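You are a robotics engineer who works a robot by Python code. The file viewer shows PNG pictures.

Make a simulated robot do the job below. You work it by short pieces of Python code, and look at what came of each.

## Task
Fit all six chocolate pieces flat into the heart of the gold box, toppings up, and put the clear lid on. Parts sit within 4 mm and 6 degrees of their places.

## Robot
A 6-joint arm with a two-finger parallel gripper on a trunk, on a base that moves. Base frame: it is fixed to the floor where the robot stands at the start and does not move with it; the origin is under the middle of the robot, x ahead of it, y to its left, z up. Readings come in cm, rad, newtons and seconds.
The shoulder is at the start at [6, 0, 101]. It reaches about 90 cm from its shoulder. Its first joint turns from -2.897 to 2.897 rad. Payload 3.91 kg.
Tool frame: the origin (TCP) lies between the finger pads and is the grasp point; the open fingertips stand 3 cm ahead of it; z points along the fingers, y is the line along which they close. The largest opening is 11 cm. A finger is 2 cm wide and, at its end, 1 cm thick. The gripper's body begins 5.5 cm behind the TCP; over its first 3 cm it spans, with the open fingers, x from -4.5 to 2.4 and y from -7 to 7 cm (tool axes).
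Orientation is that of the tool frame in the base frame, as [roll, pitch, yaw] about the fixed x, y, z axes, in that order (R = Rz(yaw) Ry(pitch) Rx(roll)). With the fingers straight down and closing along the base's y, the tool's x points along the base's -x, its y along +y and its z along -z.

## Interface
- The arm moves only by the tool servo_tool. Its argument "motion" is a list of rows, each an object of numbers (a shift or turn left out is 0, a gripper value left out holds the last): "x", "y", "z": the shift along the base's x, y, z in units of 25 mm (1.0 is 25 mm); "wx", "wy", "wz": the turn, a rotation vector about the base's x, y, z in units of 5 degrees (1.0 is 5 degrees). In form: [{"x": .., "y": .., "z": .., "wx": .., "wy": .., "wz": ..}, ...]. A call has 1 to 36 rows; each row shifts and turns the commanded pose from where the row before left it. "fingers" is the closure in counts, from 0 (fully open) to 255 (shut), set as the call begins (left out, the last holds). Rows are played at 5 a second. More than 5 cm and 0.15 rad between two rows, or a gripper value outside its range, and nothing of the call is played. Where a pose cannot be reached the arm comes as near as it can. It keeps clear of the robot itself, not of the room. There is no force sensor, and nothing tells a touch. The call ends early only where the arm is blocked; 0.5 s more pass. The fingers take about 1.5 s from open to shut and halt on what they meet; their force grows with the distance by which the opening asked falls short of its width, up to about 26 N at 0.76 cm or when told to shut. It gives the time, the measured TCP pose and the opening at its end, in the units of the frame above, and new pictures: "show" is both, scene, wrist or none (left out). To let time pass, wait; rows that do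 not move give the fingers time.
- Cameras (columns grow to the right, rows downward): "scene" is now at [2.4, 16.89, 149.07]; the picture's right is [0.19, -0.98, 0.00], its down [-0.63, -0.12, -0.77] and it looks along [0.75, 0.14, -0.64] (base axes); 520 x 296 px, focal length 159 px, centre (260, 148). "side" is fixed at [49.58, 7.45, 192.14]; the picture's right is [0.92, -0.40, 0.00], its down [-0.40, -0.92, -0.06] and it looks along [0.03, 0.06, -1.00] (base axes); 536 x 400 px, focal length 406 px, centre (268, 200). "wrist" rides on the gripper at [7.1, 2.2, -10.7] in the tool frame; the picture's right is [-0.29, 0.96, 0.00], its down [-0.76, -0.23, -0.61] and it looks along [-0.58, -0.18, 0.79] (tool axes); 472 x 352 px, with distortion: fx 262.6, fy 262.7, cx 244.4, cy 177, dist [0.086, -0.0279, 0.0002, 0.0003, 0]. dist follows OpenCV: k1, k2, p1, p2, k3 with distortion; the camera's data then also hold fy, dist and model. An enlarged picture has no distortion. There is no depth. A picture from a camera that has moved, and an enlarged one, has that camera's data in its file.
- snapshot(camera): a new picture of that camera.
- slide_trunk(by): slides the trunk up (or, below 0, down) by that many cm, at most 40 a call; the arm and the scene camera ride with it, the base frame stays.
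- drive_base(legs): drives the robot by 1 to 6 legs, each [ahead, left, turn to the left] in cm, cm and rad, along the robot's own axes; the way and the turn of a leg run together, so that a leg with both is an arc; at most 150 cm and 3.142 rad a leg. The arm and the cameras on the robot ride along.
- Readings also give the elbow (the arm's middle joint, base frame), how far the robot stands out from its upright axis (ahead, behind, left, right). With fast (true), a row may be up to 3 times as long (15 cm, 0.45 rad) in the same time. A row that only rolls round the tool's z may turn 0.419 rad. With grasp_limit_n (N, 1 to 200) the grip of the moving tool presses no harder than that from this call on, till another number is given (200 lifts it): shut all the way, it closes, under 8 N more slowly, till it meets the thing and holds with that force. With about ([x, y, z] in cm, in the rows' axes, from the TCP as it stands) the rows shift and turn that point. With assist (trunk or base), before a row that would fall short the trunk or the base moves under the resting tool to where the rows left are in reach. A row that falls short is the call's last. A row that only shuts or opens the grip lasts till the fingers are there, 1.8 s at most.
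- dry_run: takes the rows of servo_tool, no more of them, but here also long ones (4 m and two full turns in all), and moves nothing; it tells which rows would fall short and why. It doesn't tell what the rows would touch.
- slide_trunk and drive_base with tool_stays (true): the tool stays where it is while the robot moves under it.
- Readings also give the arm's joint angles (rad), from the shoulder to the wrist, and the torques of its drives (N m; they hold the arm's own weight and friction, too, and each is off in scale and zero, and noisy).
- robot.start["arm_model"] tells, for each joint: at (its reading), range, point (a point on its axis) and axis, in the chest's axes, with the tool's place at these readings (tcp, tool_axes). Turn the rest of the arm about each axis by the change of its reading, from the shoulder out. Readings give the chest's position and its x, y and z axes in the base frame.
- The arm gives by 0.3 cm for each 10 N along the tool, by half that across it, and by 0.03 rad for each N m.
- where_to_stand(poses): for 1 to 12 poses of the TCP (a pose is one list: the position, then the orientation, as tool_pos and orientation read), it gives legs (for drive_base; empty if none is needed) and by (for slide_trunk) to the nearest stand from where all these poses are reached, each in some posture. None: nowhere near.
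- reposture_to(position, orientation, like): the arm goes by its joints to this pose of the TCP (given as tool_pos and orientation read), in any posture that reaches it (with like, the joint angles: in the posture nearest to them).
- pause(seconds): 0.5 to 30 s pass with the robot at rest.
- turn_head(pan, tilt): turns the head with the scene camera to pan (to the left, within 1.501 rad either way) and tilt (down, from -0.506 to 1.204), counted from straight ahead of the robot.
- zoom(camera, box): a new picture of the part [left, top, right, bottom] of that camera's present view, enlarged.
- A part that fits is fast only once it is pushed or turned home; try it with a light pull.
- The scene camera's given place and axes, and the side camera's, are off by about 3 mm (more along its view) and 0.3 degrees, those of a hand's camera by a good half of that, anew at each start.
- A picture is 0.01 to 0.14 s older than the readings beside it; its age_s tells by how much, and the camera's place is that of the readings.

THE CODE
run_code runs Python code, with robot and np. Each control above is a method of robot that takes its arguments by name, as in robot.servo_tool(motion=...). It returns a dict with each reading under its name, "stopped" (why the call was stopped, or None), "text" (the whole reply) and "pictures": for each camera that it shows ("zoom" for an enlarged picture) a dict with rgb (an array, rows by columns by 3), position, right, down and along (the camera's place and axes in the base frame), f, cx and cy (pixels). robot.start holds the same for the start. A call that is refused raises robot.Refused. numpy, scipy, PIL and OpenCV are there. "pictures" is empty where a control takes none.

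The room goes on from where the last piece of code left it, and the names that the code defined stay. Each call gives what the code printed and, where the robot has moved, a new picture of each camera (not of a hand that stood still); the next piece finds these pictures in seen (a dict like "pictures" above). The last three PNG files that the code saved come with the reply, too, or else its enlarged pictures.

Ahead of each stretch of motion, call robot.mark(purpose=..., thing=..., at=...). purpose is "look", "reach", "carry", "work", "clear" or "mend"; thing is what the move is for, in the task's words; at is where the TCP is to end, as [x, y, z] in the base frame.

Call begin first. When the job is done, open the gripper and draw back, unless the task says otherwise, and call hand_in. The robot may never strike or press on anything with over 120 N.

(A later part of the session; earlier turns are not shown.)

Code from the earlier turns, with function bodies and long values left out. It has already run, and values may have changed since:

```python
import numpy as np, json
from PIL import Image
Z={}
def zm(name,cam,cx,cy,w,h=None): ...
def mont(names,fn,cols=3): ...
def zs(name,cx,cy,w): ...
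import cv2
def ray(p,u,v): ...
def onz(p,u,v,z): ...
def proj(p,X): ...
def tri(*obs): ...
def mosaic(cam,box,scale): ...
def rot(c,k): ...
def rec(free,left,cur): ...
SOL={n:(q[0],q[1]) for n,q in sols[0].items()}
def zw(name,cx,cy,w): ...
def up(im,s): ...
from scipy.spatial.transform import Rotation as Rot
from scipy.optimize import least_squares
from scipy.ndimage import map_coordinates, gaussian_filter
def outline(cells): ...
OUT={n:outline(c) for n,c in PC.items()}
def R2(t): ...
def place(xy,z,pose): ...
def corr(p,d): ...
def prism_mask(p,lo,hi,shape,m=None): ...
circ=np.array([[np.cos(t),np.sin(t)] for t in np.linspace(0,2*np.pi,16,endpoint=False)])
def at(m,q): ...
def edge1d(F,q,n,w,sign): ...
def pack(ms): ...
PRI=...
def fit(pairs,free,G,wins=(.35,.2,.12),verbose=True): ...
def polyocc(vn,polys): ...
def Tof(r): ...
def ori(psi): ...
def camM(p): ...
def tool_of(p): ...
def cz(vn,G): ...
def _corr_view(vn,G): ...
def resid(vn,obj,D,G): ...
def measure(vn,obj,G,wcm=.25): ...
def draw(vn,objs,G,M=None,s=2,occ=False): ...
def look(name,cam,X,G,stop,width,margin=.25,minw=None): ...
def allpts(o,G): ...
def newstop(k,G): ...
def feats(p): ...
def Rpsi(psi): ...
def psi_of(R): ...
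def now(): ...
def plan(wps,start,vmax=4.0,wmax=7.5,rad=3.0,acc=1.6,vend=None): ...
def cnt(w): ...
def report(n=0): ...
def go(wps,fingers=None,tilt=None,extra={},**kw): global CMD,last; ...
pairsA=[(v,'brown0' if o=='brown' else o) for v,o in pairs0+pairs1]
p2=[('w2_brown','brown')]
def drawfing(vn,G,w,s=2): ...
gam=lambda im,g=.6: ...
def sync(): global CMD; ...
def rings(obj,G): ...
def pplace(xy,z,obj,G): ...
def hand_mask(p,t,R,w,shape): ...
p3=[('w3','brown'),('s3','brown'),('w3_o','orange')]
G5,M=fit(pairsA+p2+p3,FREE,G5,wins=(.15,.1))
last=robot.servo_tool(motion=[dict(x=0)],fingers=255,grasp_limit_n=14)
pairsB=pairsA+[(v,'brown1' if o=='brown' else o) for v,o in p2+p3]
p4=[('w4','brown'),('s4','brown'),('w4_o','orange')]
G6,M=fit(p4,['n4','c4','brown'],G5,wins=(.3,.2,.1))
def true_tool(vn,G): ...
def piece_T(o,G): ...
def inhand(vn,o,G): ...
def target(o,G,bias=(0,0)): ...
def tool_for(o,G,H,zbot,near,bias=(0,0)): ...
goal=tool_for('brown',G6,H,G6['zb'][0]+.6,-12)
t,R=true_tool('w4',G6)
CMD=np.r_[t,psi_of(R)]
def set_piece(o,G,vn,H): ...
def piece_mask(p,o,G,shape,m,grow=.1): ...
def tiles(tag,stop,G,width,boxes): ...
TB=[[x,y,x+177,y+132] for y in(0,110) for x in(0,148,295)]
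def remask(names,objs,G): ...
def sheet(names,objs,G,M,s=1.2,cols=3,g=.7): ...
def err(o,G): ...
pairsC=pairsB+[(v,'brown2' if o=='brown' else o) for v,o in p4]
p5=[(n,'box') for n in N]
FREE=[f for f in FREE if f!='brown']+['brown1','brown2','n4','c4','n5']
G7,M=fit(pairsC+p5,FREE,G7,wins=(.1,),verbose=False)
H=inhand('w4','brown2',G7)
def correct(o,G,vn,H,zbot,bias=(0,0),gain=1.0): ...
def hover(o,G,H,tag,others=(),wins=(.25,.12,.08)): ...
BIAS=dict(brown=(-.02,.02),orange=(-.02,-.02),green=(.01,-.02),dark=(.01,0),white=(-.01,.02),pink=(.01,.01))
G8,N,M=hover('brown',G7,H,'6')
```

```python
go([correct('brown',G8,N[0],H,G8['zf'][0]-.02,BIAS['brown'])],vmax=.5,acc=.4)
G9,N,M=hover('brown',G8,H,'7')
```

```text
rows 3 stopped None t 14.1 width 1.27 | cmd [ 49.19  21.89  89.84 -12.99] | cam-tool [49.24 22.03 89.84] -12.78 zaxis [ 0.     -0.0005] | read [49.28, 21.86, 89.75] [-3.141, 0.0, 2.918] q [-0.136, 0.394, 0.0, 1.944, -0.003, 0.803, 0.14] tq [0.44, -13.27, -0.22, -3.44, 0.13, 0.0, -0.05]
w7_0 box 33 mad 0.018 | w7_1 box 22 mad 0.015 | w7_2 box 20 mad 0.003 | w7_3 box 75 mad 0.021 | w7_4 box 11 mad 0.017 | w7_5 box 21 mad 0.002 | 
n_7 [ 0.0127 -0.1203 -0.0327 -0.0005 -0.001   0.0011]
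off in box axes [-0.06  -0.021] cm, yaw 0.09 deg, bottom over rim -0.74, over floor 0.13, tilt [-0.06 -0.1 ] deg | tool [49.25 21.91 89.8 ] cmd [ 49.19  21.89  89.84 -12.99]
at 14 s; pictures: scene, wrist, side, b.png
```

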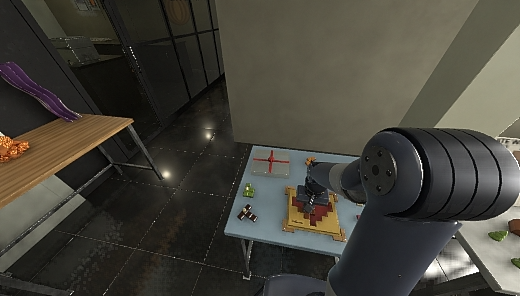

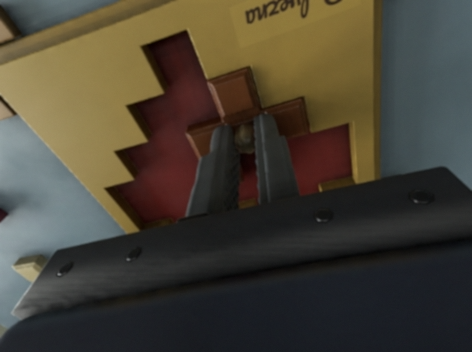

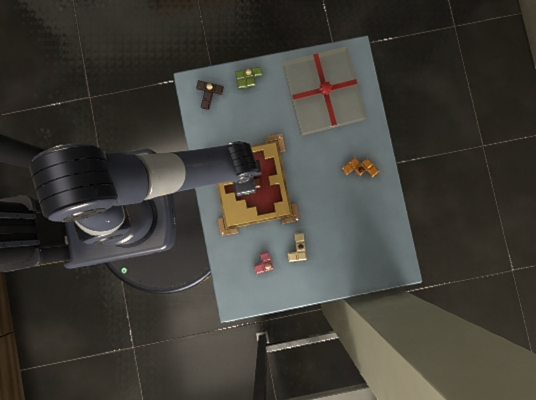

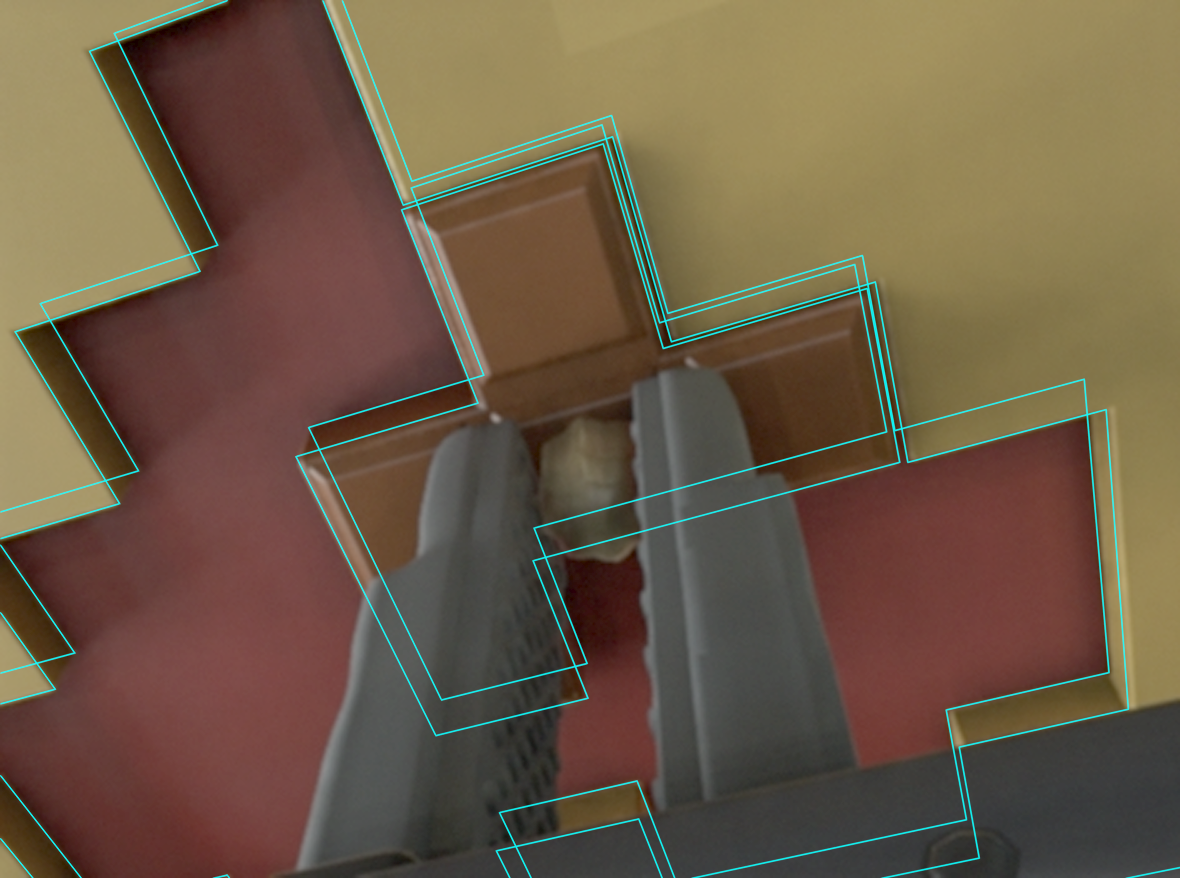

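```python
G=G9
def check_side(objs,G):
    ps=[]
    for o in objs:
        p=look('k_'+o,'side',allpts(o,G),G,None,last['width'],minw=66); ps.append(('k_'+o,o))
    G2_,M=fit(ps,list(objs),G,wins=(.3,.15),verbose=False)
    for v,o,D in M: print(o,'n',len(resid(v,o,D,G2_)),'moved',(G2_[o][:2]-G[o][:2]).round(2),round(np.degrees(G2_[o][2]-G[o][2]),2))
check_side(['orange','green','dark','white','pink'],G)
def release(o):
    global last
    robot.mark(purpose='clear',thing=o+' chocolate piece',at=[float(CMD[0]),float(CMD[1]),float(CMD[2]+4)])
    last=robot.servo_tool(motion=[dict(x=0)],fingers=cnt(2.8)); report()
release('brown')
G['brown_z']=np.array([G['zf'][0]-G['z0'][0],0,0])
b=G['orange']; psi=np.degrees(b[2])
robot.mark(purpose='reach',thing='orange chocolate piece',at=[float(b[0]),float(b[1]),89.3])
go([[CMD[0],CMD[1],95,CMD[3]],[b[0]-.5,b[1],95,psi],[b[0],b[1],91.5,psi]],rad=3)
def pregrasp(o,G,tag,extra=()):
    st='n_'+tag; newstop(st,G); sc='c_'+tag; newstop(sc,G)
    look('w'+tag,'wrist',allpts(o,G),G,st,last['width'],margin=.35)
    ps=[('w'+tag,o)]
    for e in extra:
        look('w'+tag+e,'wrist',allpts(e,G),G,st,last['width']); ps.append(('w'+tag+e,e))
    PRI[st]=np.array([.15,.15,.08,.001,.001,.004])
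    G,M=fit(ps,[st],G,wins=(.35,.2,.1))
    t,R=true_tool('w'+tag,G); print('tool',t.round(2),round(psi_of(R),2),'cmd',CMD.round(2))
    Image.fromarray(gam(draw('w'+tag,[o],G,M,2))).save('a.png')
    return G,np.r_[t,psi_of(R)]
G,cur=pregrasp('orange',G,'8')
```

```text
orange n 60 moved [-0. -0.] -0.05
green n 46 moved [-0.  0.] 0.0
dark n 42 moved [ 0.02 -0.01] 0.05
white n 50 moved [-0. -0.] -0.07
pink n 39 moved [-0.01 -0.01] 0.07
rows 0 stopped None t 14.7 width 2.78 | cmd [ 49.19  21.89  89.84 -12.99] | cam-tool [49.29 22.07 89.8 ] -12.77 zaxis [-0.0005 -0.001 ] | read [49.33, 21.9, 89.71] [-3.139, 0.0, 2.918] q [-0.138, 0.396, 0.0, 1.943, -0.003, 0.803, 0.141] tq [0.48, -13.31, -0.1, -3.15, 0.12, 0.09, -0.04]
rows 12 stopped None t 17.6 width 2.78 | cmd [77.99 11.37 91.5  16.74] | cam-tool [78.09 11.52 91.27] 16.6 zaxis [ 0.0019 -0.0027] | read [78.15, 11.58, 91.39] [-3.136, 0.0, -2.855] q [-0.012, 1.084, 0.0, 0.66, -0.003, 1.395, -0.497] tq [0.12, -29.23, -0.29, -4.91, 0.12, -0.05, 0.02]
w8 orange 37 mad 0.006 | 
n_8 [ 0.0505 -0.0512  0.0087 -0.     -0.0001  0.0001]
tool [78.14 11.47 91.28] 16.6 cmd [77.99 11.37 91.5  16.74]
at 18 s; pictures: scene, wrist, side, a.png
```

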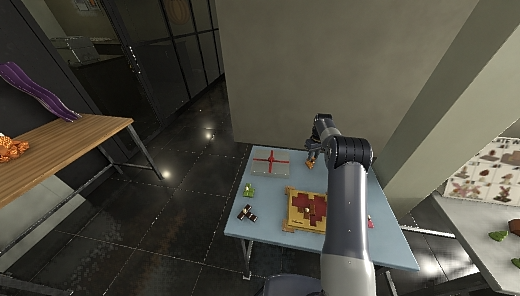

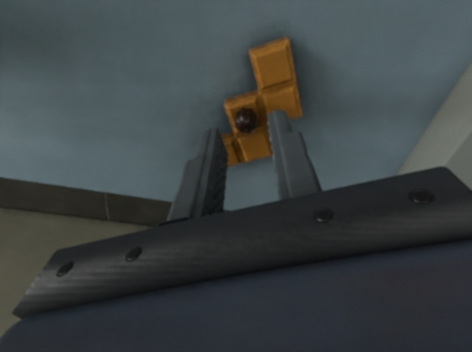

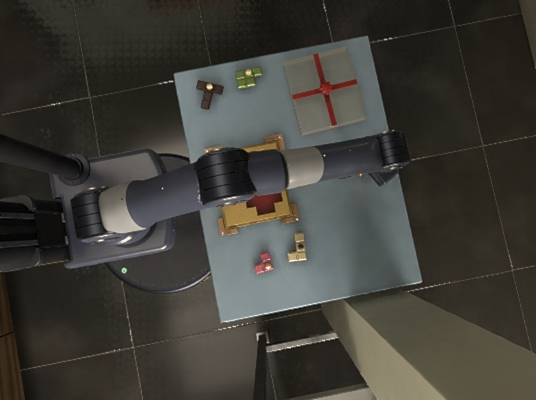

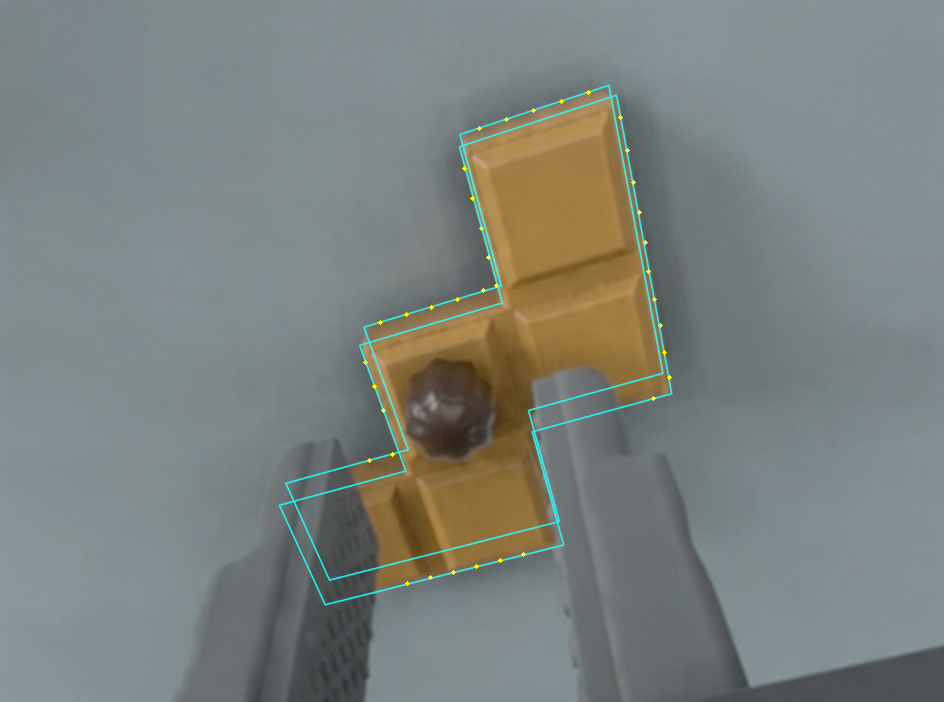

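```python
def grasp(o,G,cur,tag,zrel=4.36,limit=14,dyaw=0):
    global last
    b=G[o]; want=np.array([b[0],b[1],G['z0'][0]+zrel,0.]); want[3]=cur[3]+((np.degrees(b[2])+dyaw-cur[3]+45)%90-45)
    want[:2]+=-(Rpsi(want[3])@[0,-.035,0])[:2]
    go([CMD+want-cur],vmax=1.2,acc=.8)
    last=robot.servo_tool(motion=[dict(x=0)],fingers=255,grasp_limit_n=limit); report()
    st='n_'+tag; newstop(st,G); PRI[st]=np.array([.08,.08,.08,.001,.001,.001])
    look('w'+tag,'wrist',allpts(o,G),G,st,last['width'],margin=.3)
    G,M=fit([('w'+tag,o)],[st,o],G,wins=(.3,.15,.08))
    H=inhand('w'+tag,o,G); t,R=true_tool('w'+tag,G); print('in hand',H[0].round(3),'tool',t.round(2),round(psi_of(R),2))
    Image.fromarray(gam(draw('w'+tag,[o],G,M,2.2))).save('a.png')
    return G,H,np.r_[t,psi_of(R)]
G,H,cur=grasp('orange',G,cur,'9')
newstop('c9',G)
look('s9_box','scene',allpts('box',G),G,'c9',last['width'])
Image.fromarray(gam(up(Z['s9_box']['rgb'],2))).save('b.png')
```

```text
rows 3 stopped None t 19.3 width 2.78 | cmd [77.82 11.31 89.51 16.87] | cam-tool [77.82 11.46 89.27] 16.92 zaxis [-0.0002 -0.001 ] | read [77.8, 11.45, 89.32] [-3.138, 0.0, -2.845] q [-0.009, 1.096, 0.0, 0.698, -0.003, 1.346, -0.508] tq [0.12, -28.87, -0.2, -4.96, 0.12, -0.02, -0.04]
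rows 0 stopped None t 20.7 width 1.32 | cmd [77.82 11.31 89.51 16.87] | cam-tool [77.82 11.41 89.39] 17.17 zaxis [0.0036 0.0024] | read [77.93, 11.39, 89.46] [-3.14, 0.003, -2.843] q [-0.007, 1.094, 0.0, 0.698, 0.0, 1.344, -0.511] tq [0.46, -28.97, -0.25, -4.97, 0.16, -0.08, -0.06]
w9 orange 26 mad 0.004 | 
n_9 [ 0.     0.    -0.015 -0.    -0.     0.   ]
orange [78.001 11.437 16.722]
in hand [-0.162 -0.033  4.454] tool [77.82 11.41 89.38] 17.17
at 21 s; pictures: scene, wrist, side, a.png, b.png
```

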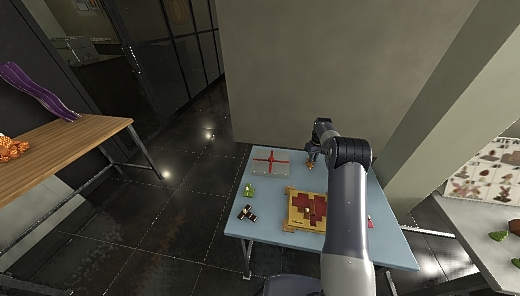

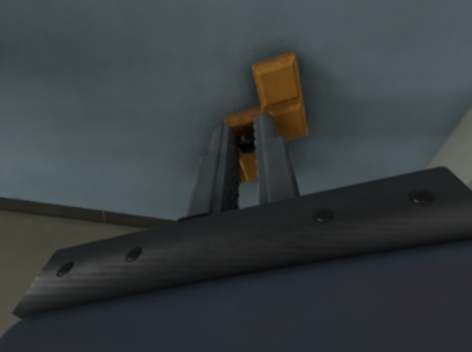

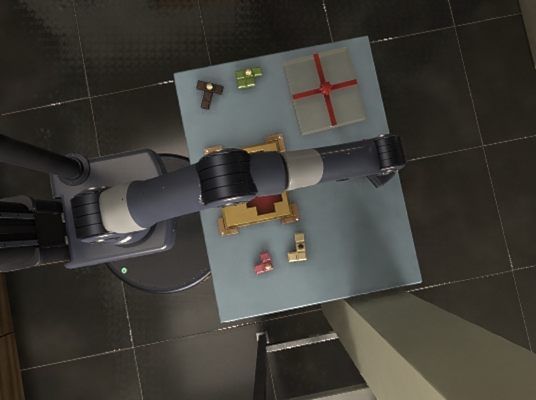

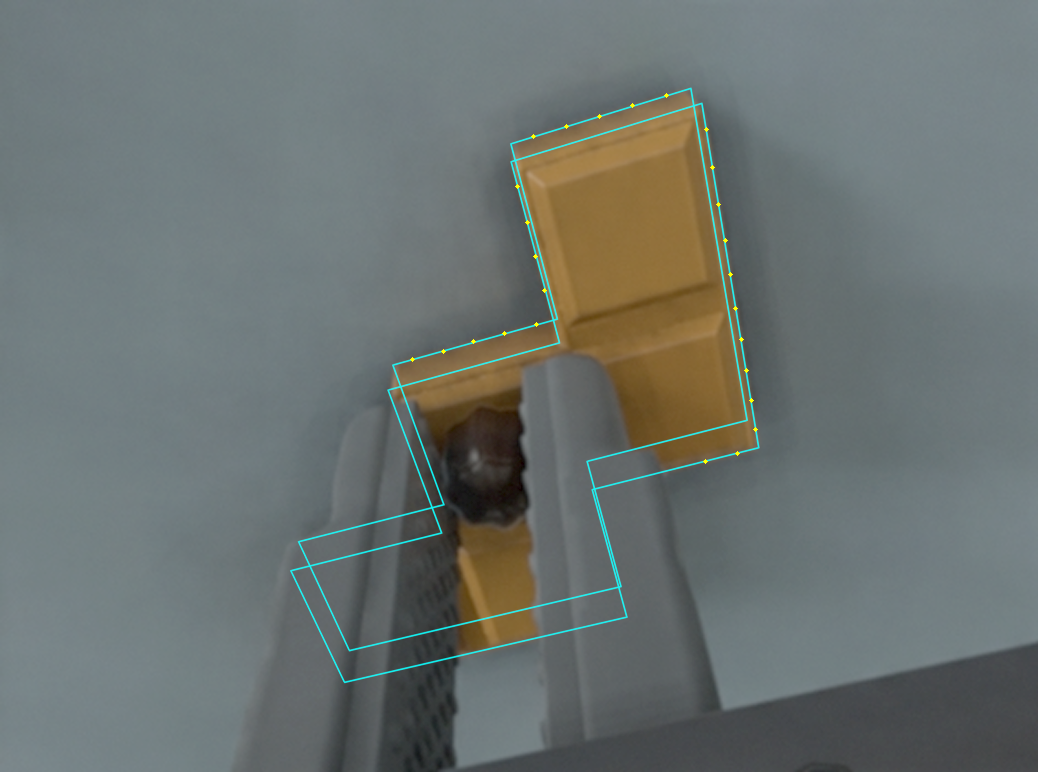

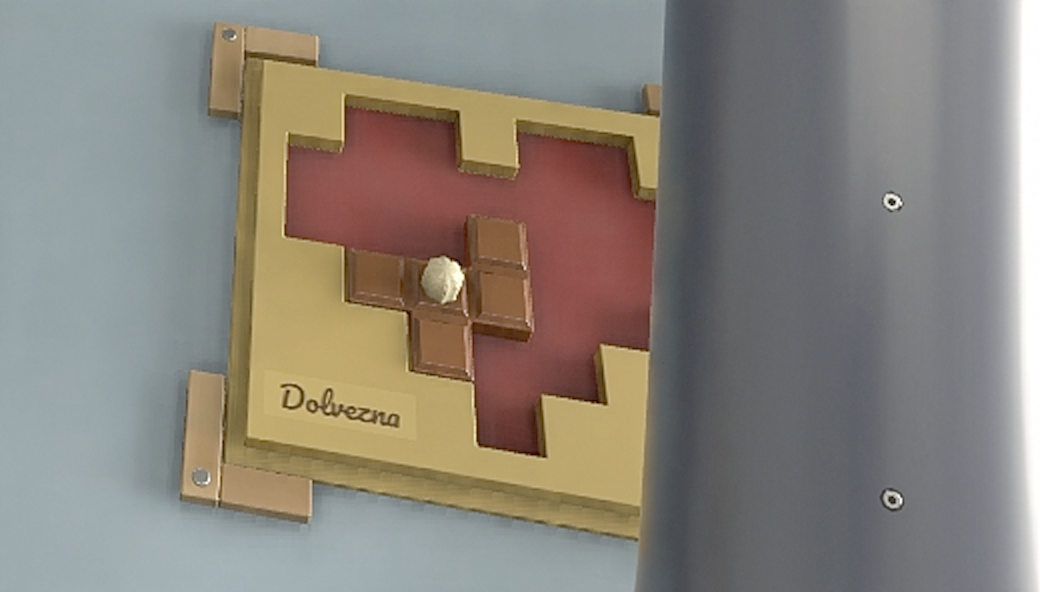

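```python
OFFB=np.array([-.1,-.04,.15,-.2])
def carry(o,G,H,near,over=.55,mid=[]):
    goal=tool_for(o,G,H,G['zb'][0]+over,near,BIAS[o])
    robot.mark(purpose='carry',thing=o+' chocolate piece',at=[float(goal[0]),float(goal[1]),float(goal[2]-over-.85)])
    goal=goal+OFFB
    go([[CMD[0],CMD[1],94.7,CMD[3]]]+mid+[[goal[0],goal[1],94.7,goal[3]],goal],rad=3,vmax=3.5,acc=1.2)
carry('orange',G,H,-12)
G,N,M=hover('orange',G,H,'10',others=['brown'])
Image.fromarray(sheet(N,['box','brown'],G,M)).save('a.png')
```

```text
rows 14 stopped None t 24.6 width 1.32 | cmd [ 45.72  17.7   91.29 -11.97] | cam-tool [45.84 17.81 91.2 ] -11.77 zaxis [-0.0031 -0.0028] | read [45.88, 17.77, 91.15] [-3.137, -0.004, 2.936] q [0.009, 0.302, 0.0, 2.014, -0.007, 0.829, -0.019] tq [0.65, -10.92, -0.3, -3.77, 0.16, 0.0, -0.03]
w10_0 box 7 mad 0.002 | w10_1 box 1 mad 0.006 | w10_2 box 20 mad 0.005 | w10_3 box 17 mad 0.001 | w10_4 box 11 mad 0.000 | w10_5 box 28 mad 0.012 | 
n_10 [-0.0459 -0.0693 -0.0013 -0.0001  0.0002 -0.0003]
off in box axes [-0.074 -0.043] cm, yaw -0.01 deg, bottom over rim 0.61, over floor 1.48, tilt [-0.19  0.43] deg | tool [45.79 17.74 91.2 ] cmd [ 45.72  17.7   91.29 -11.97]
at 25 s; pictures: scene, wrist, side, b.png, a.png
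```

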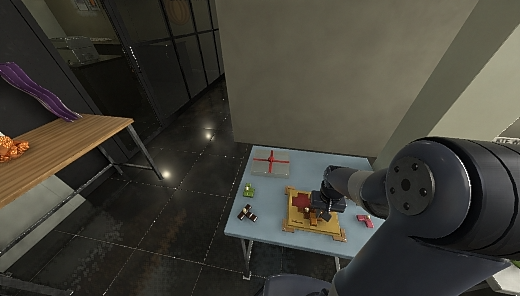

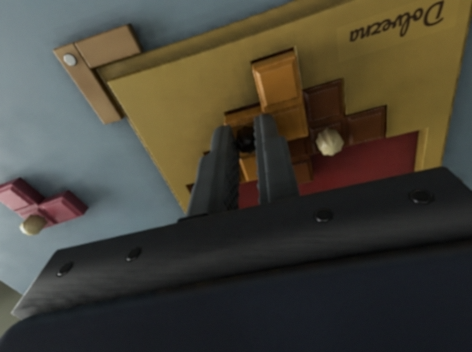

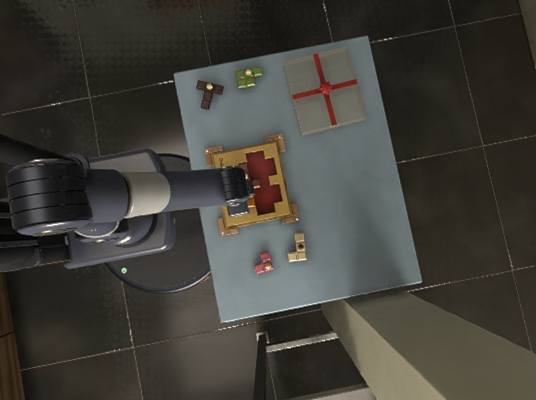

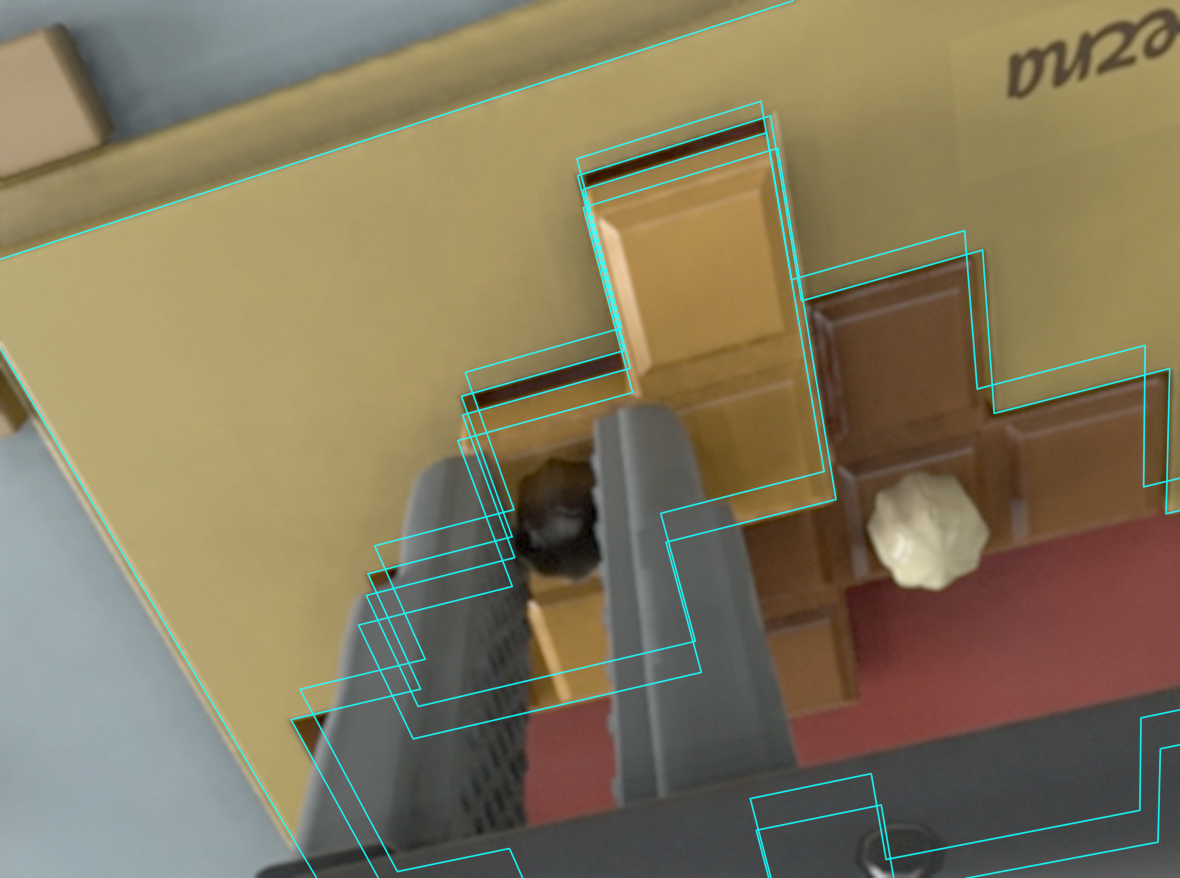

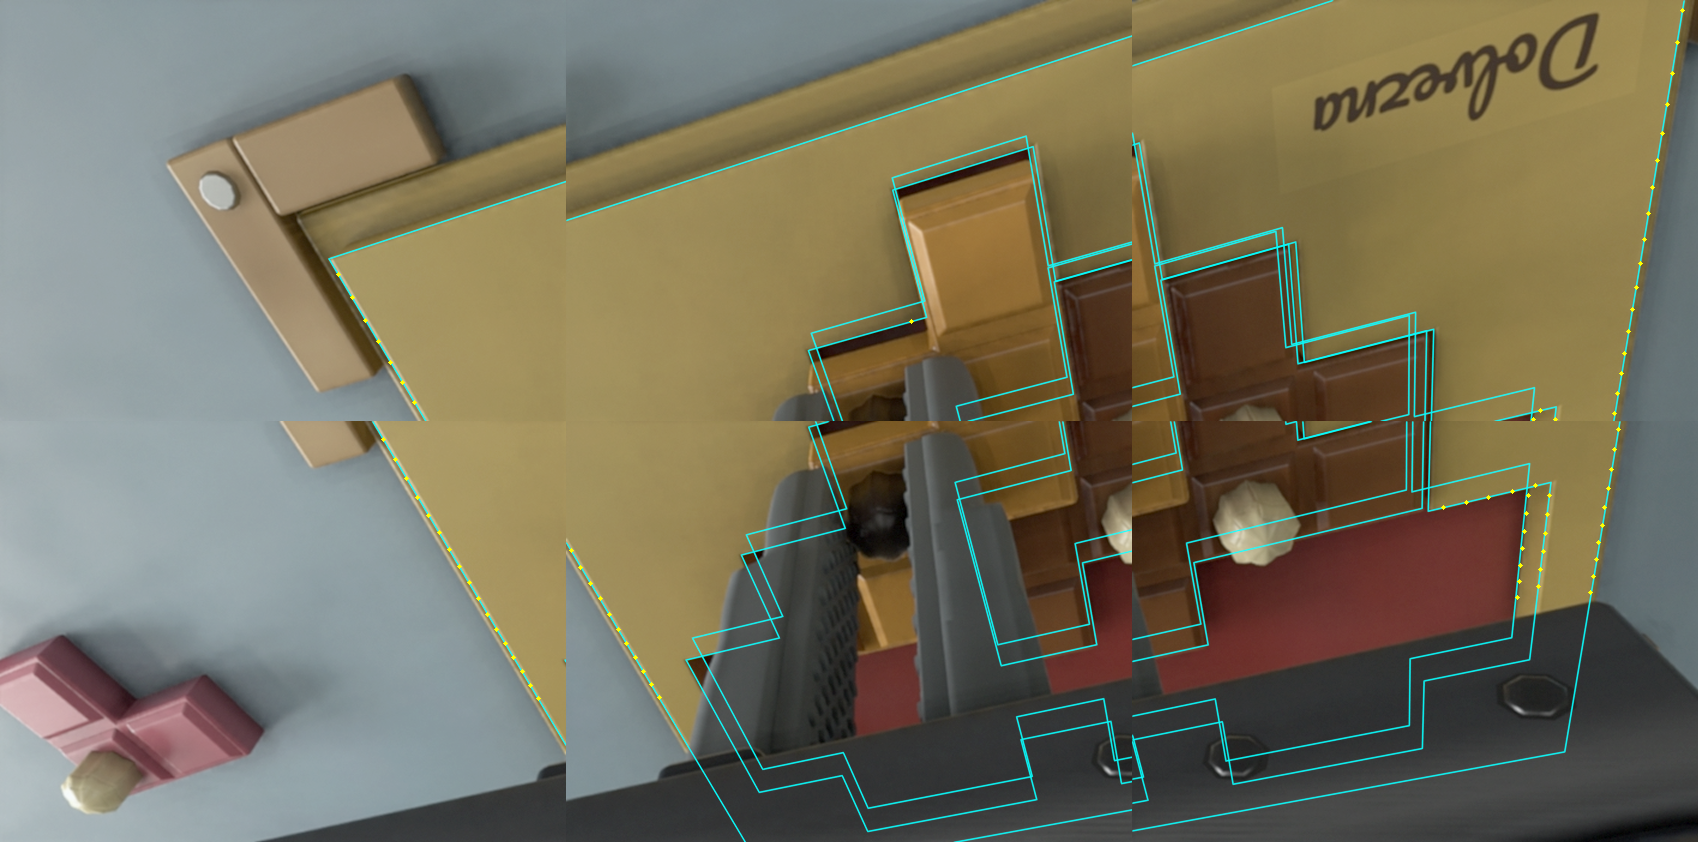

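```python
def slip(vn0,vn1,o,G0pose,G):
    """image motion of the held piece between two wrist zooms (cm at the piece, deg)"""
    a,b=Z[vn0],Z[vn1]; s=b['f']/a['f']
    Mx=np.array([[s,0,b['cx']-.5-s*(a['cx']-.5)],[0,s,b['cy']-.5-s*(a['cy']-.5)]])
    A=cv2.warpAffine(a['rgb'],Mx,b['rgb'].shape[1::-1],flags=cv2.INTER_CUBIC)
    m=np.zeros(b['rgb'].shape[:2],np.uint8); V,D=OUT[o]
    cv2.fillPoly(m,[np.round(proj(cz(vn1,G),pplace(V*G['P'][0]+D*.14,.85,o,G))).astype(np.int32)],255)
    m[cv2.dilate(b.get('occ0',b['occ']),np.ones((5,5)))>0]=0
    def gr(im):
        l=np.log(gaussian_filter(im.astype(np.float32).mean(2),1.0)+10); g=np.hypot(*np.gradient(l)); return gaussian_filter(np.minimum(g,.03),1.0)
    ga,gb=gr(A),gr(b['rgb']); yy,xx=np.nonzero(m); c=proj(cz(vn1,G),pplace([[0,0]],1,o,G))[0]; sc=b['f']/16.5
    def f(x):
        u=xx+x[0]-x[2]*(yy-c[1]); v=yy+x[1]+x[2]*(xx-c[0]); w=map_coordinates(gb,[v,u],order=1); w0=ga[yy,xx]
        return (w-w.mean())/w.std()-(w0-w0.mean())/w0.std()
    r=least_squares(f,[0.,0,0],x_scale=[1,1,.01],diff_step=None)
    print('slip px',r.x[:2].round(2),'= cm',(r.x[:2]/sc).round(3),'deg',np.degrees(r.x[2]).round(2),'corr',round(1-np.mean(r.fun**2)/2,2))
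    return A
def remask(names,objs,G,grow=.1):
    for vn in names:
        m=Z[vn].setdefault('occ0',Z[vn]['occ'].copy()).copy()
        for k,o in enumerate(objs): piece_mask(cz(vn,G),o,G,m.shape,m,grow if k==0 else min(grow,-.12))
        Z[vn]['occ']=m
def refine(o,G,H,tag,N,others,table=()):
    st='n_'+tag; ps=[(n,'box') for n in N]
    for e in table:
        look('w'+tag+e,'wrist',allpts(e,G),G,st,last['width']); ps.append(('w'+tag+e,e))
    remask(N,[o,*others],G,grow=-.03)
    G,M=fit(ps,[st],G,wins=(.09,.07))
    set_piece(o,G,N[0],H); print(err(o,G),'| tool',true_tool(N[0],G)[0].round(2),'cmd',CMD.round(2))
    return G,M
G,M=refine('orange',G,H,'10',N,['brown'],['pink'])
A=slip('w9','w10p','orange',None,G)
Image.fromarray(sheet(N,['box'],G,M)).save('a.png')
Image.fromarray(np.hstack([gam(up(A,1.8)),gam(up(Z['w10p']['rgb'],1.8))])).save('b.png')
```

```text
w10_0 box 7 mad 0.005 | w10_1 box 10 mad 0.002 | w10_2 box 29 mad 0.014 | w10_3 box 17 mad 0.001 | w10_4 box 11 mad 0.001 | w10_5 box 32 mad 0.019 | w10pink pink 28 mad 0.003 | 
n_10 [-0.044  -0.0841 -0.0083  0.0008 -0.     -0.0001]
off in box axes [-0.069 -0.053] cm, yaw 0.00 deg, bottom over rim 0.61, over floor 1.47, tilt [-0.14  0.42] deg | tool [45.8  17.73 91.2 ] cmd [ 45.72  17.7   91.29 -11.97]
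slip px [ 0.46 -0.48] = cm [ 0.016 -0.017] deg -0.18 corr 0.86
at 25 s; pictures: a.png, b.png
```

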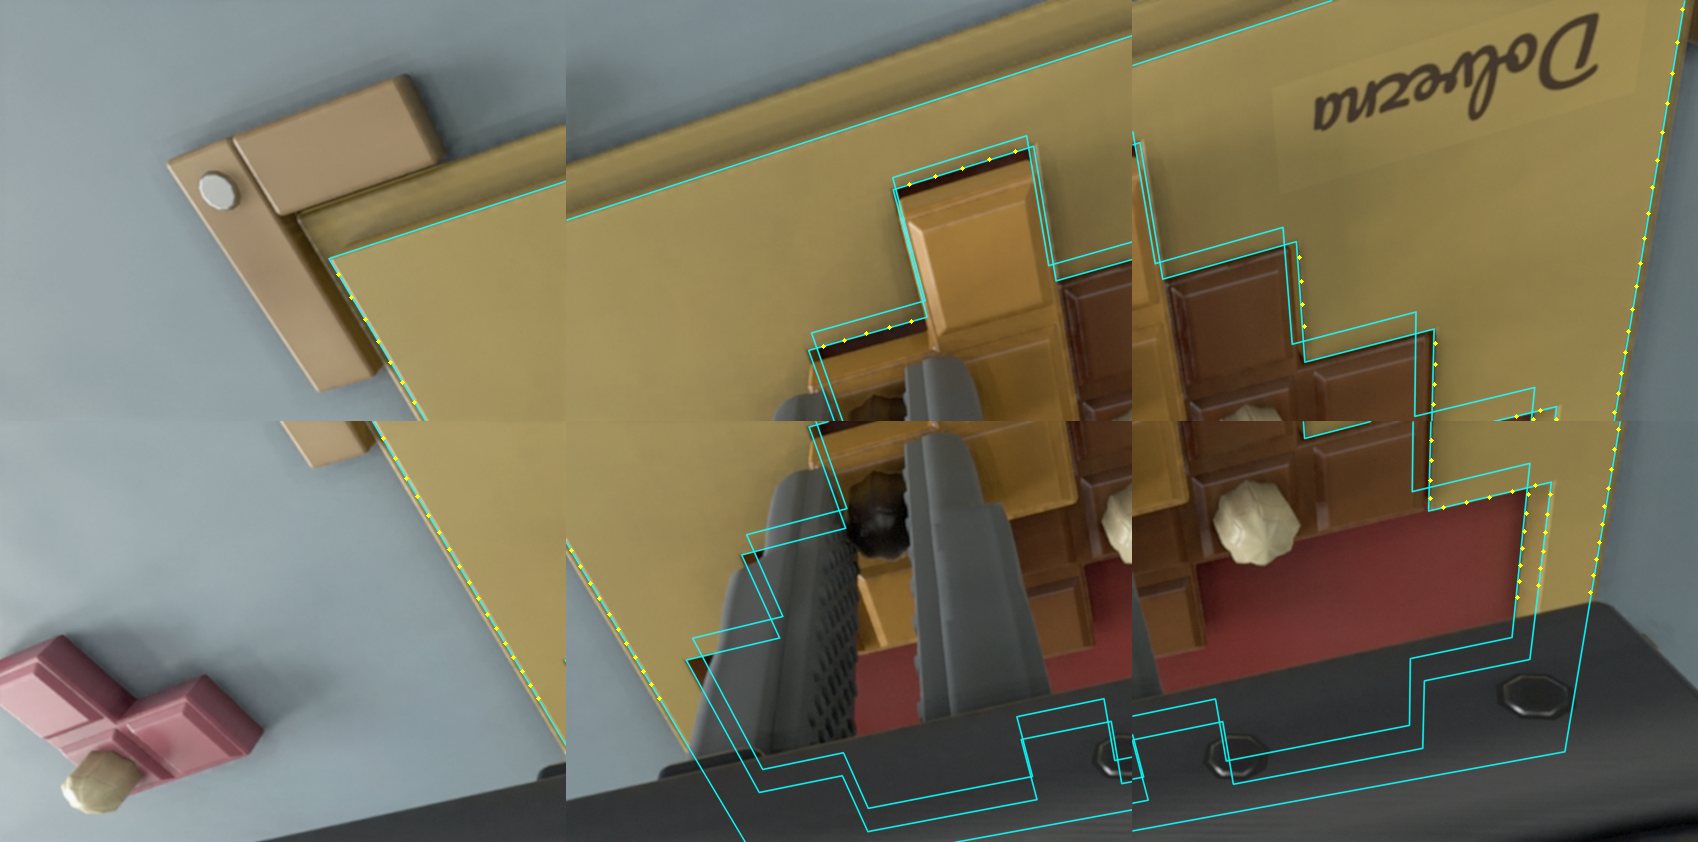

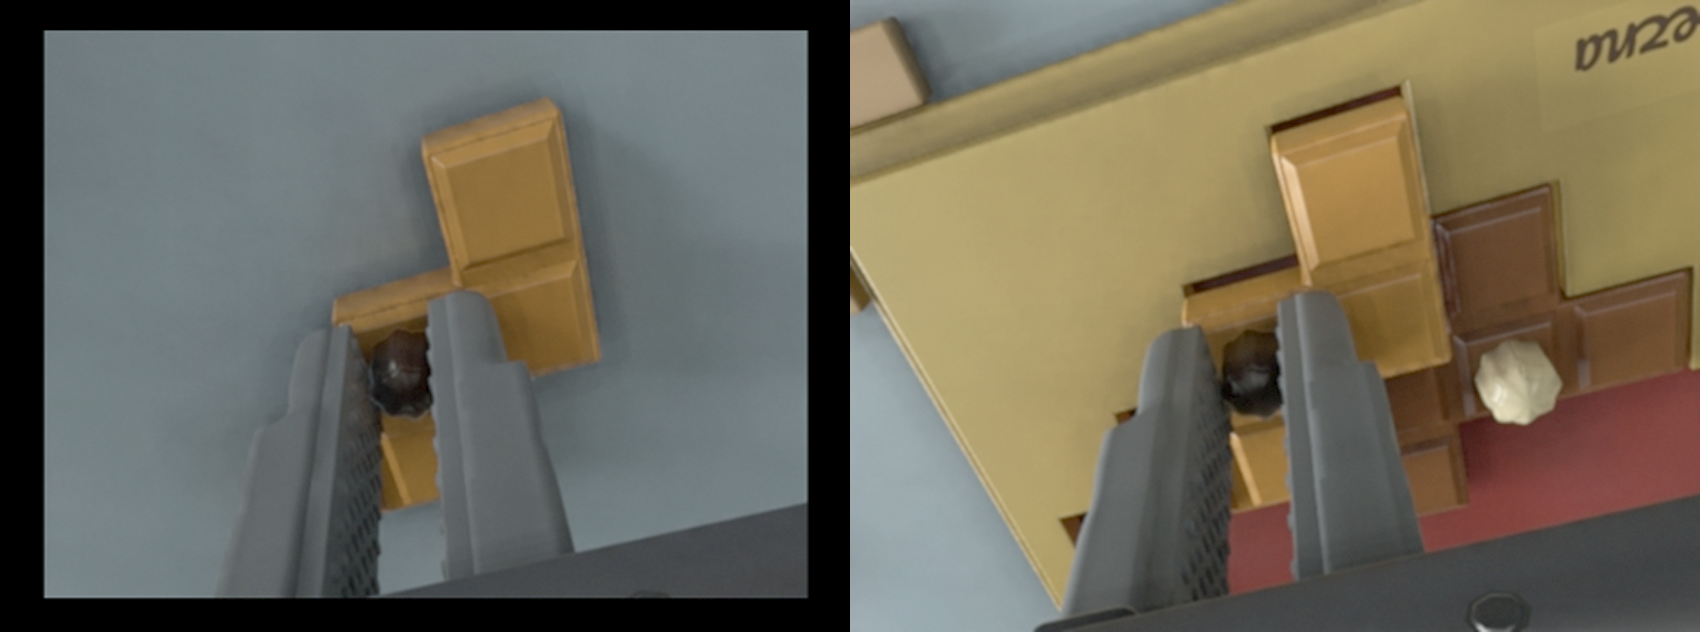

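```python
BIAS['orange']=(-.025,-.01)
def enter(o,G,N,H,depth=.25):
    a=correct(o,G,N[0],H,G['zb'][0]+.32,BIAS[o]); b=correct(o,G,N[0],H,G['zb'][0]-depth,BIAS[o])
    go([a,b] if CMD[2]-a[2]>.1 else [b],vmax=.4,acc=.4,rad=.1)
enter('orange',G,N,H)
G,N,M=hover('orange',G,H,'11',others=['brown'])
G,M=refine('orange',G,H,'11',N,['brown'],['pink'])
A=slip('w9','w11p','orange',None,G)
```

```text
rows 3 stopped None t 25.7 width 1.32 | cmd [ 45.77  17.73  90.43 -11.98] | cam-tool [45.89 17.76 90.33] -11.75 zaxis [-0.0036 -0.0022] | read [45.8, 17.7, 90.25] [-3.137, -0.004, 2.936] q [0.007, 0.323, 0.0, 2.021, -0.007, 0.801, -0.017] tq [0.31, -11.23, -0.4, -3.74, 0.06, -0.06, 0.0]
w11_0 box 1 mad 0.000 | w11_1 box 0  | w11_2 box 12 mad 0.005 | w11_3 box 16 mad 0.001 | w11_4 box 9 mad 0.001 | w11_5 box 26 mad 0.012 | 
n_11 [ 0.0361  0.0543 -0.0295  0.0005  0.0001 -0.0004]
off in box axes [0.033 0.06 ] cm, yaw 0.00 deg, bottom over rim -0.29, over floor 0.57, tilt [-0.12  0.46] deg | tool [45.92 17.82 90.3 ] cmd [ 45.77  17.73  90.43 -11.98]
w11_0 box 6 mad 0.003 | w11_1 box 0  | w11_2 box 16 mad 0.007 | w11_3 box 18 mad 0.003 | w11_4 box 9 mad 0.006 | w11_5 box 28 mad 0.014 | w11pink pink 19 mad 0.002 | 
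n_11 [ 0.0261  0.063  -0.0254 -0.0002  0.0003 -0.0011]
off in box axes [0.021 0.063] cm, yaw -0.04 deg, bottom over rim -0.29, over floor 0.58, tilt [-0.15  0.47] deg | tool [45.91 17.82 90.3 ] cmd [ 45.77  17.73  90.43 -11.98]
slip px [ 0.5  -0.48] = cm [ 0.018 -0.017] deg -0.17 corr 0.86
at 26 s; pictures: scene, wrist, side, b.png
```

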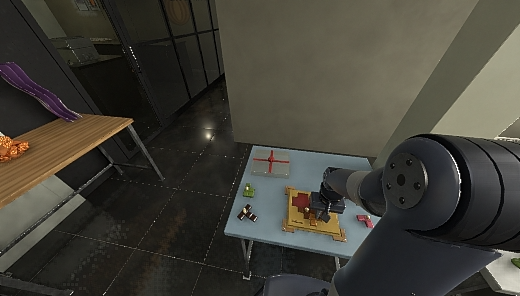

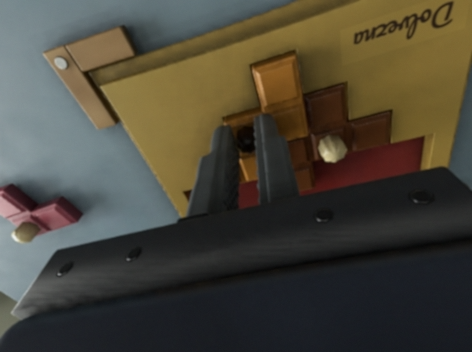

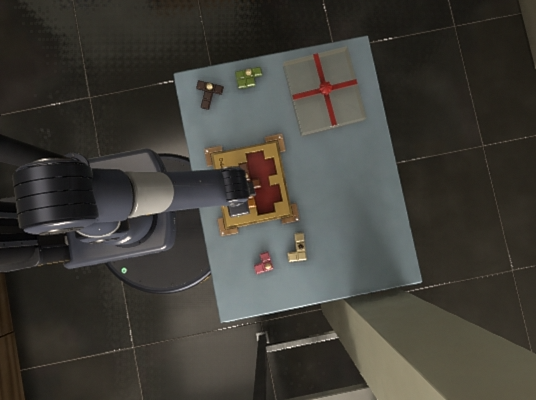

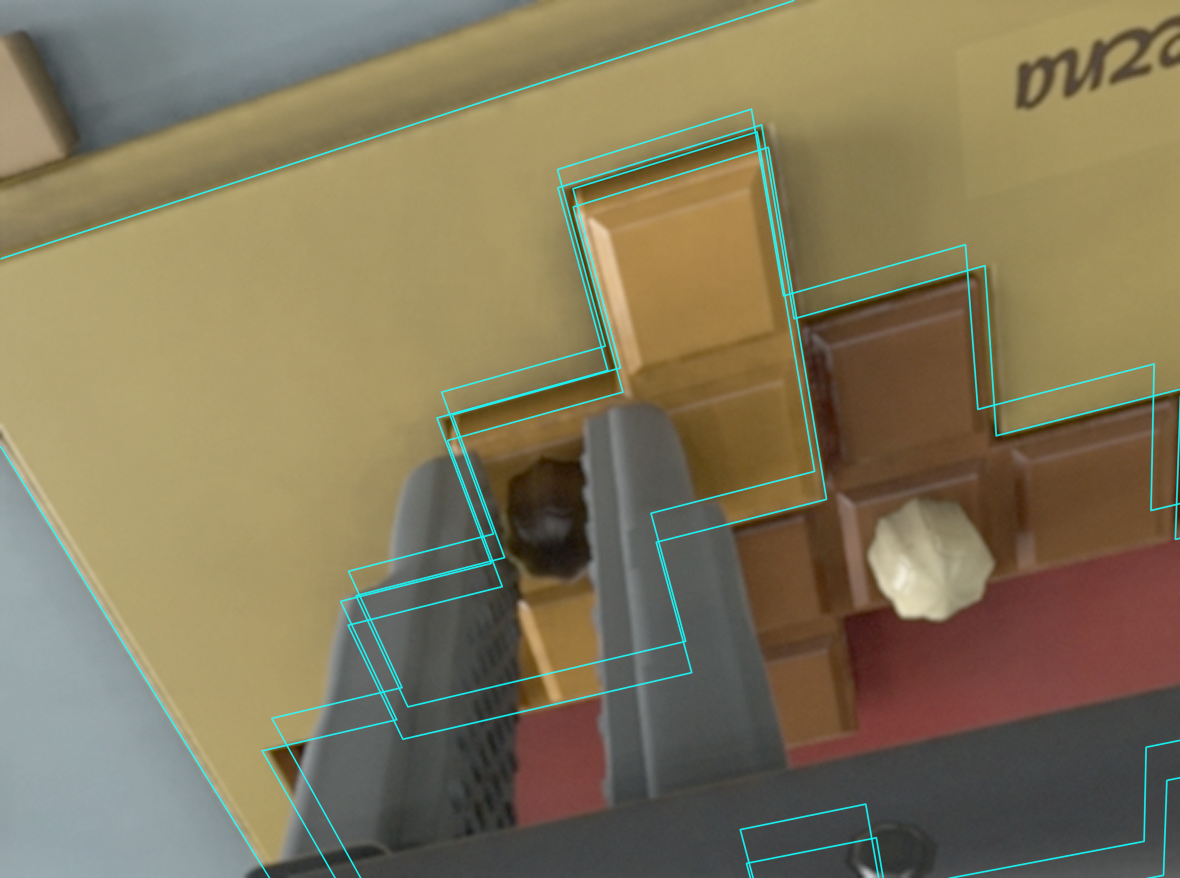

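```python
go([correct('orange',G,N[0],H,G['zf'][0]+.0,BIAS['orange'],gain=.5)],vmax=.5,acc=.4)
G,N,M=hover('orange',G,H,'12',others=['brown'])
A=slip('w9','w12p','orange',None,G)
check_side(['green','dark','white','pink'],G)
```

```text
rows 2 stopped None t 26.4 width 1.32 | cmd [ 45.74  17.7   89.86 -11.96] | cam-tool [46.11 17.66 89.82] -11.77 zaxis [-0.0034 -0.0017] | read [45.88, 17.74, 89.72] [-3.137, -0.004, 2.936] q [0.007, 0.339, 0.0, 2.023, -0.007, 0.782, -0.017] tq [-0.55, -11.33, -0.19, -2.5, 0.25, -0.08, -0.01]
w12_0 box 1 mad 0.001 | w12_1 box 0  | w12_2 box 10 mad 0.021 | w12_3 box 16 mad 0.001 | w12_4 box 8 mad 0.002 | w12_5 box 29 mad 0.014 | 
n_12 [-0.1129  0.075  -0.061   0.0006  0.0002  0.0004]
off in box axes [0.12  0.003] cm, yaw 0.03 deg, bottom over rim -0.83, over floor 0.03, tilt [-0.08  0.45] deg | tool [46.   17.74 89.76] cmd [ 45.74  17.7   89.86 -11.96]
slip px [ 0.37 -0.57] = cm [ 0.013 -0.02 ] deg -0.15 corr 0.84
green n 46 moved [-0.  0.] 0.0
dark n 41 moved [ 0.02 -0.01] 0.04
white n 50 moved [-0. -0.] -0.07
pink n 39 moved [-0.01 -0.01] 0.08
at 26 s; pictures: scene, wrist, side, b.png
```

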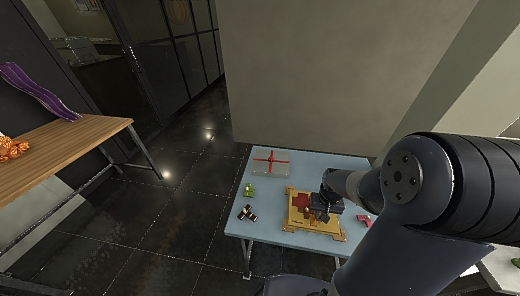

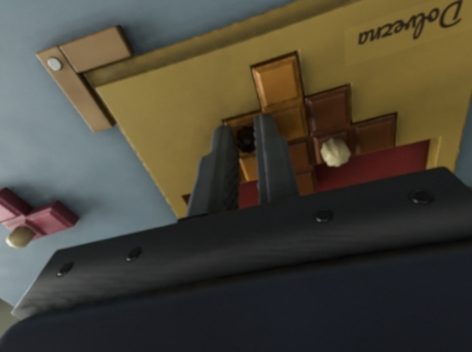

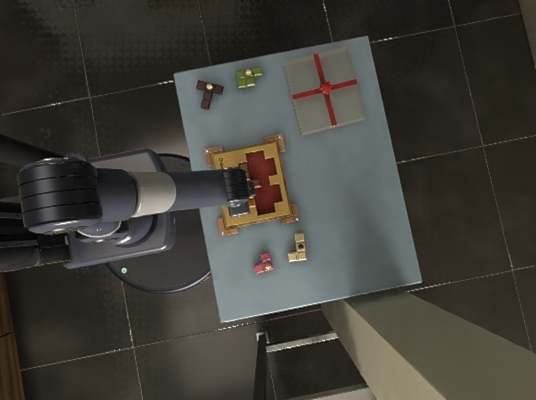

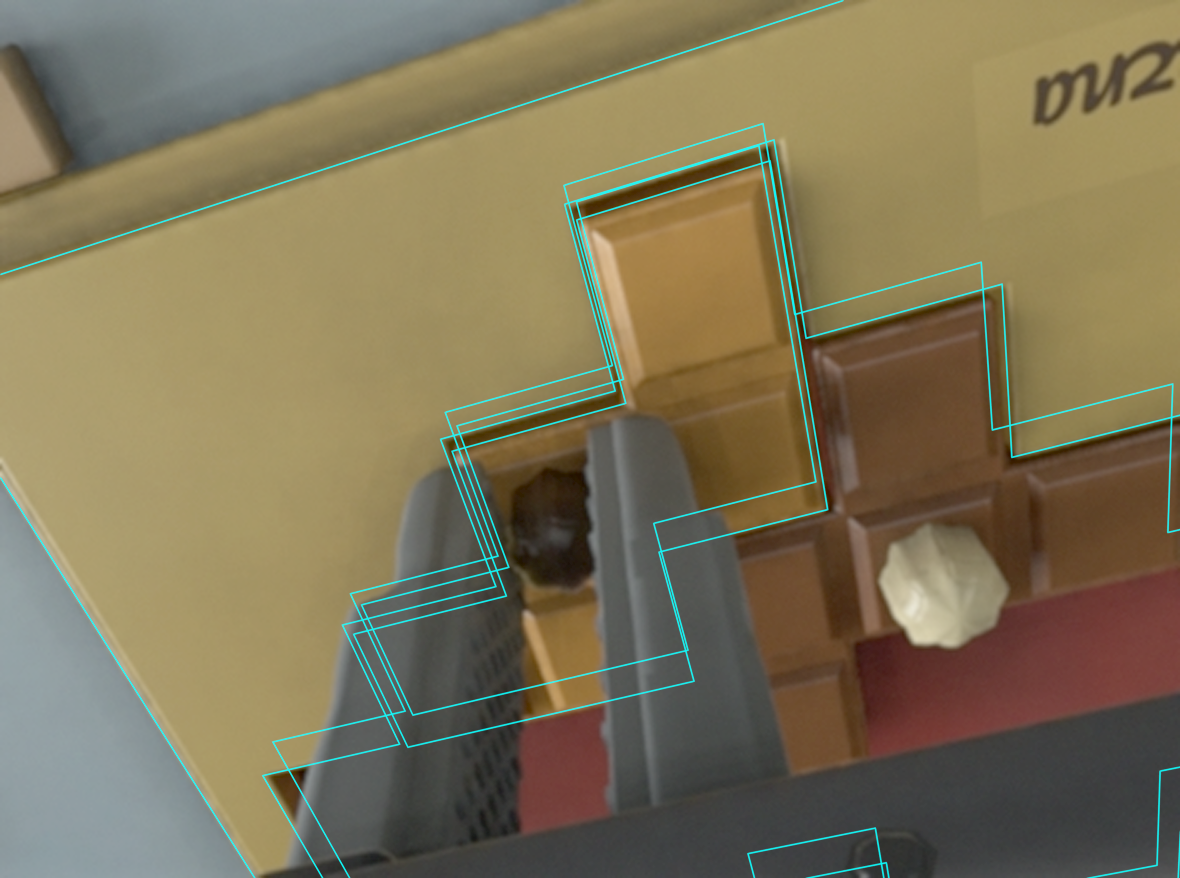

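```python
def nudge(dex,dey,dz=0,dpsi=0):
    d=R2(G['box'][2])@[dex,dey]; go([CMD+[d[0],d[1],dz,dpsi]])
nudge(-.15,-.01,.02)
G,N,M=hover('orange',G,H,'13',others=['brown'])
G,M=refine('orange',G,H,'13',N,['brown'],['pink'])
A=slip('w9','w13p','orange',None,G)
```

```text
rows 1 stopped None t 27.0 width 1.32 | cmd [ 45.59  17.72  89.88 -11.96] | cam-tool [45.86 17.79 89.82] -11.65 zaxis [-0.0032 -0.0027] | read [45.6, 17.84, 89.8] [-3.137, -0.002, 2.936] q [0.007, 0.335, 0.0, 2.028, -0.007, 0.78, -0.017] tq [0.6, -11.25, -0.14, -2.96, 0.16, 0.25, -0.09]
w13_0 box 1 mad 0.007 | w13_1 box 0  | w13_2 box 8 mad 0.023 | w13_3 box 16 mad 0.003 | w13_4 box 8 mad 0.001 | w13_5 box 29 mad 0.020 | 
n_13 [-0.0056  0.0039 -0.0692  0.0008 -0.0002 -0.0002]
off in box axes [-0.027  0.021] cm, yaw 0.11 deg, bottom over rim -0.84, over floor 0.03, tilt [-0.13  0.41] deg | tool [45.85 17.79 89.75] cmd [ 45.59  17.72  89.88 -11.96]
w13_0 box 1 mad 0.060 | w13_1 box 0  | w13_2 box 9 mad 0.022 | w13_3 box 16 mad 0.002 | w13_4 box 8 mad 0.002 | w13_5 box 29 mad 0.018 | w13pink pink 16 mad 0.003 | 
n_13 [-0.0319  0.0067 -0.0675  0.0015 -0.0003 -0.0014]
off in box axes [-0.054  0.021] cm, yaw 0.04 deg, bottom over rim -0.83, over floor 0.03, tilt [-0.08  0.41] deg | tool [45.83 17.79 89.76] cmd [ 45.59  17.72  89.88 -11.96]
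slip px [ 0.57 -0.4 ] = cm [ 0.02  -0.014] deg -0.24 corr 0.84
at 27 s; pictures: scene, wrist, side, b.png
```

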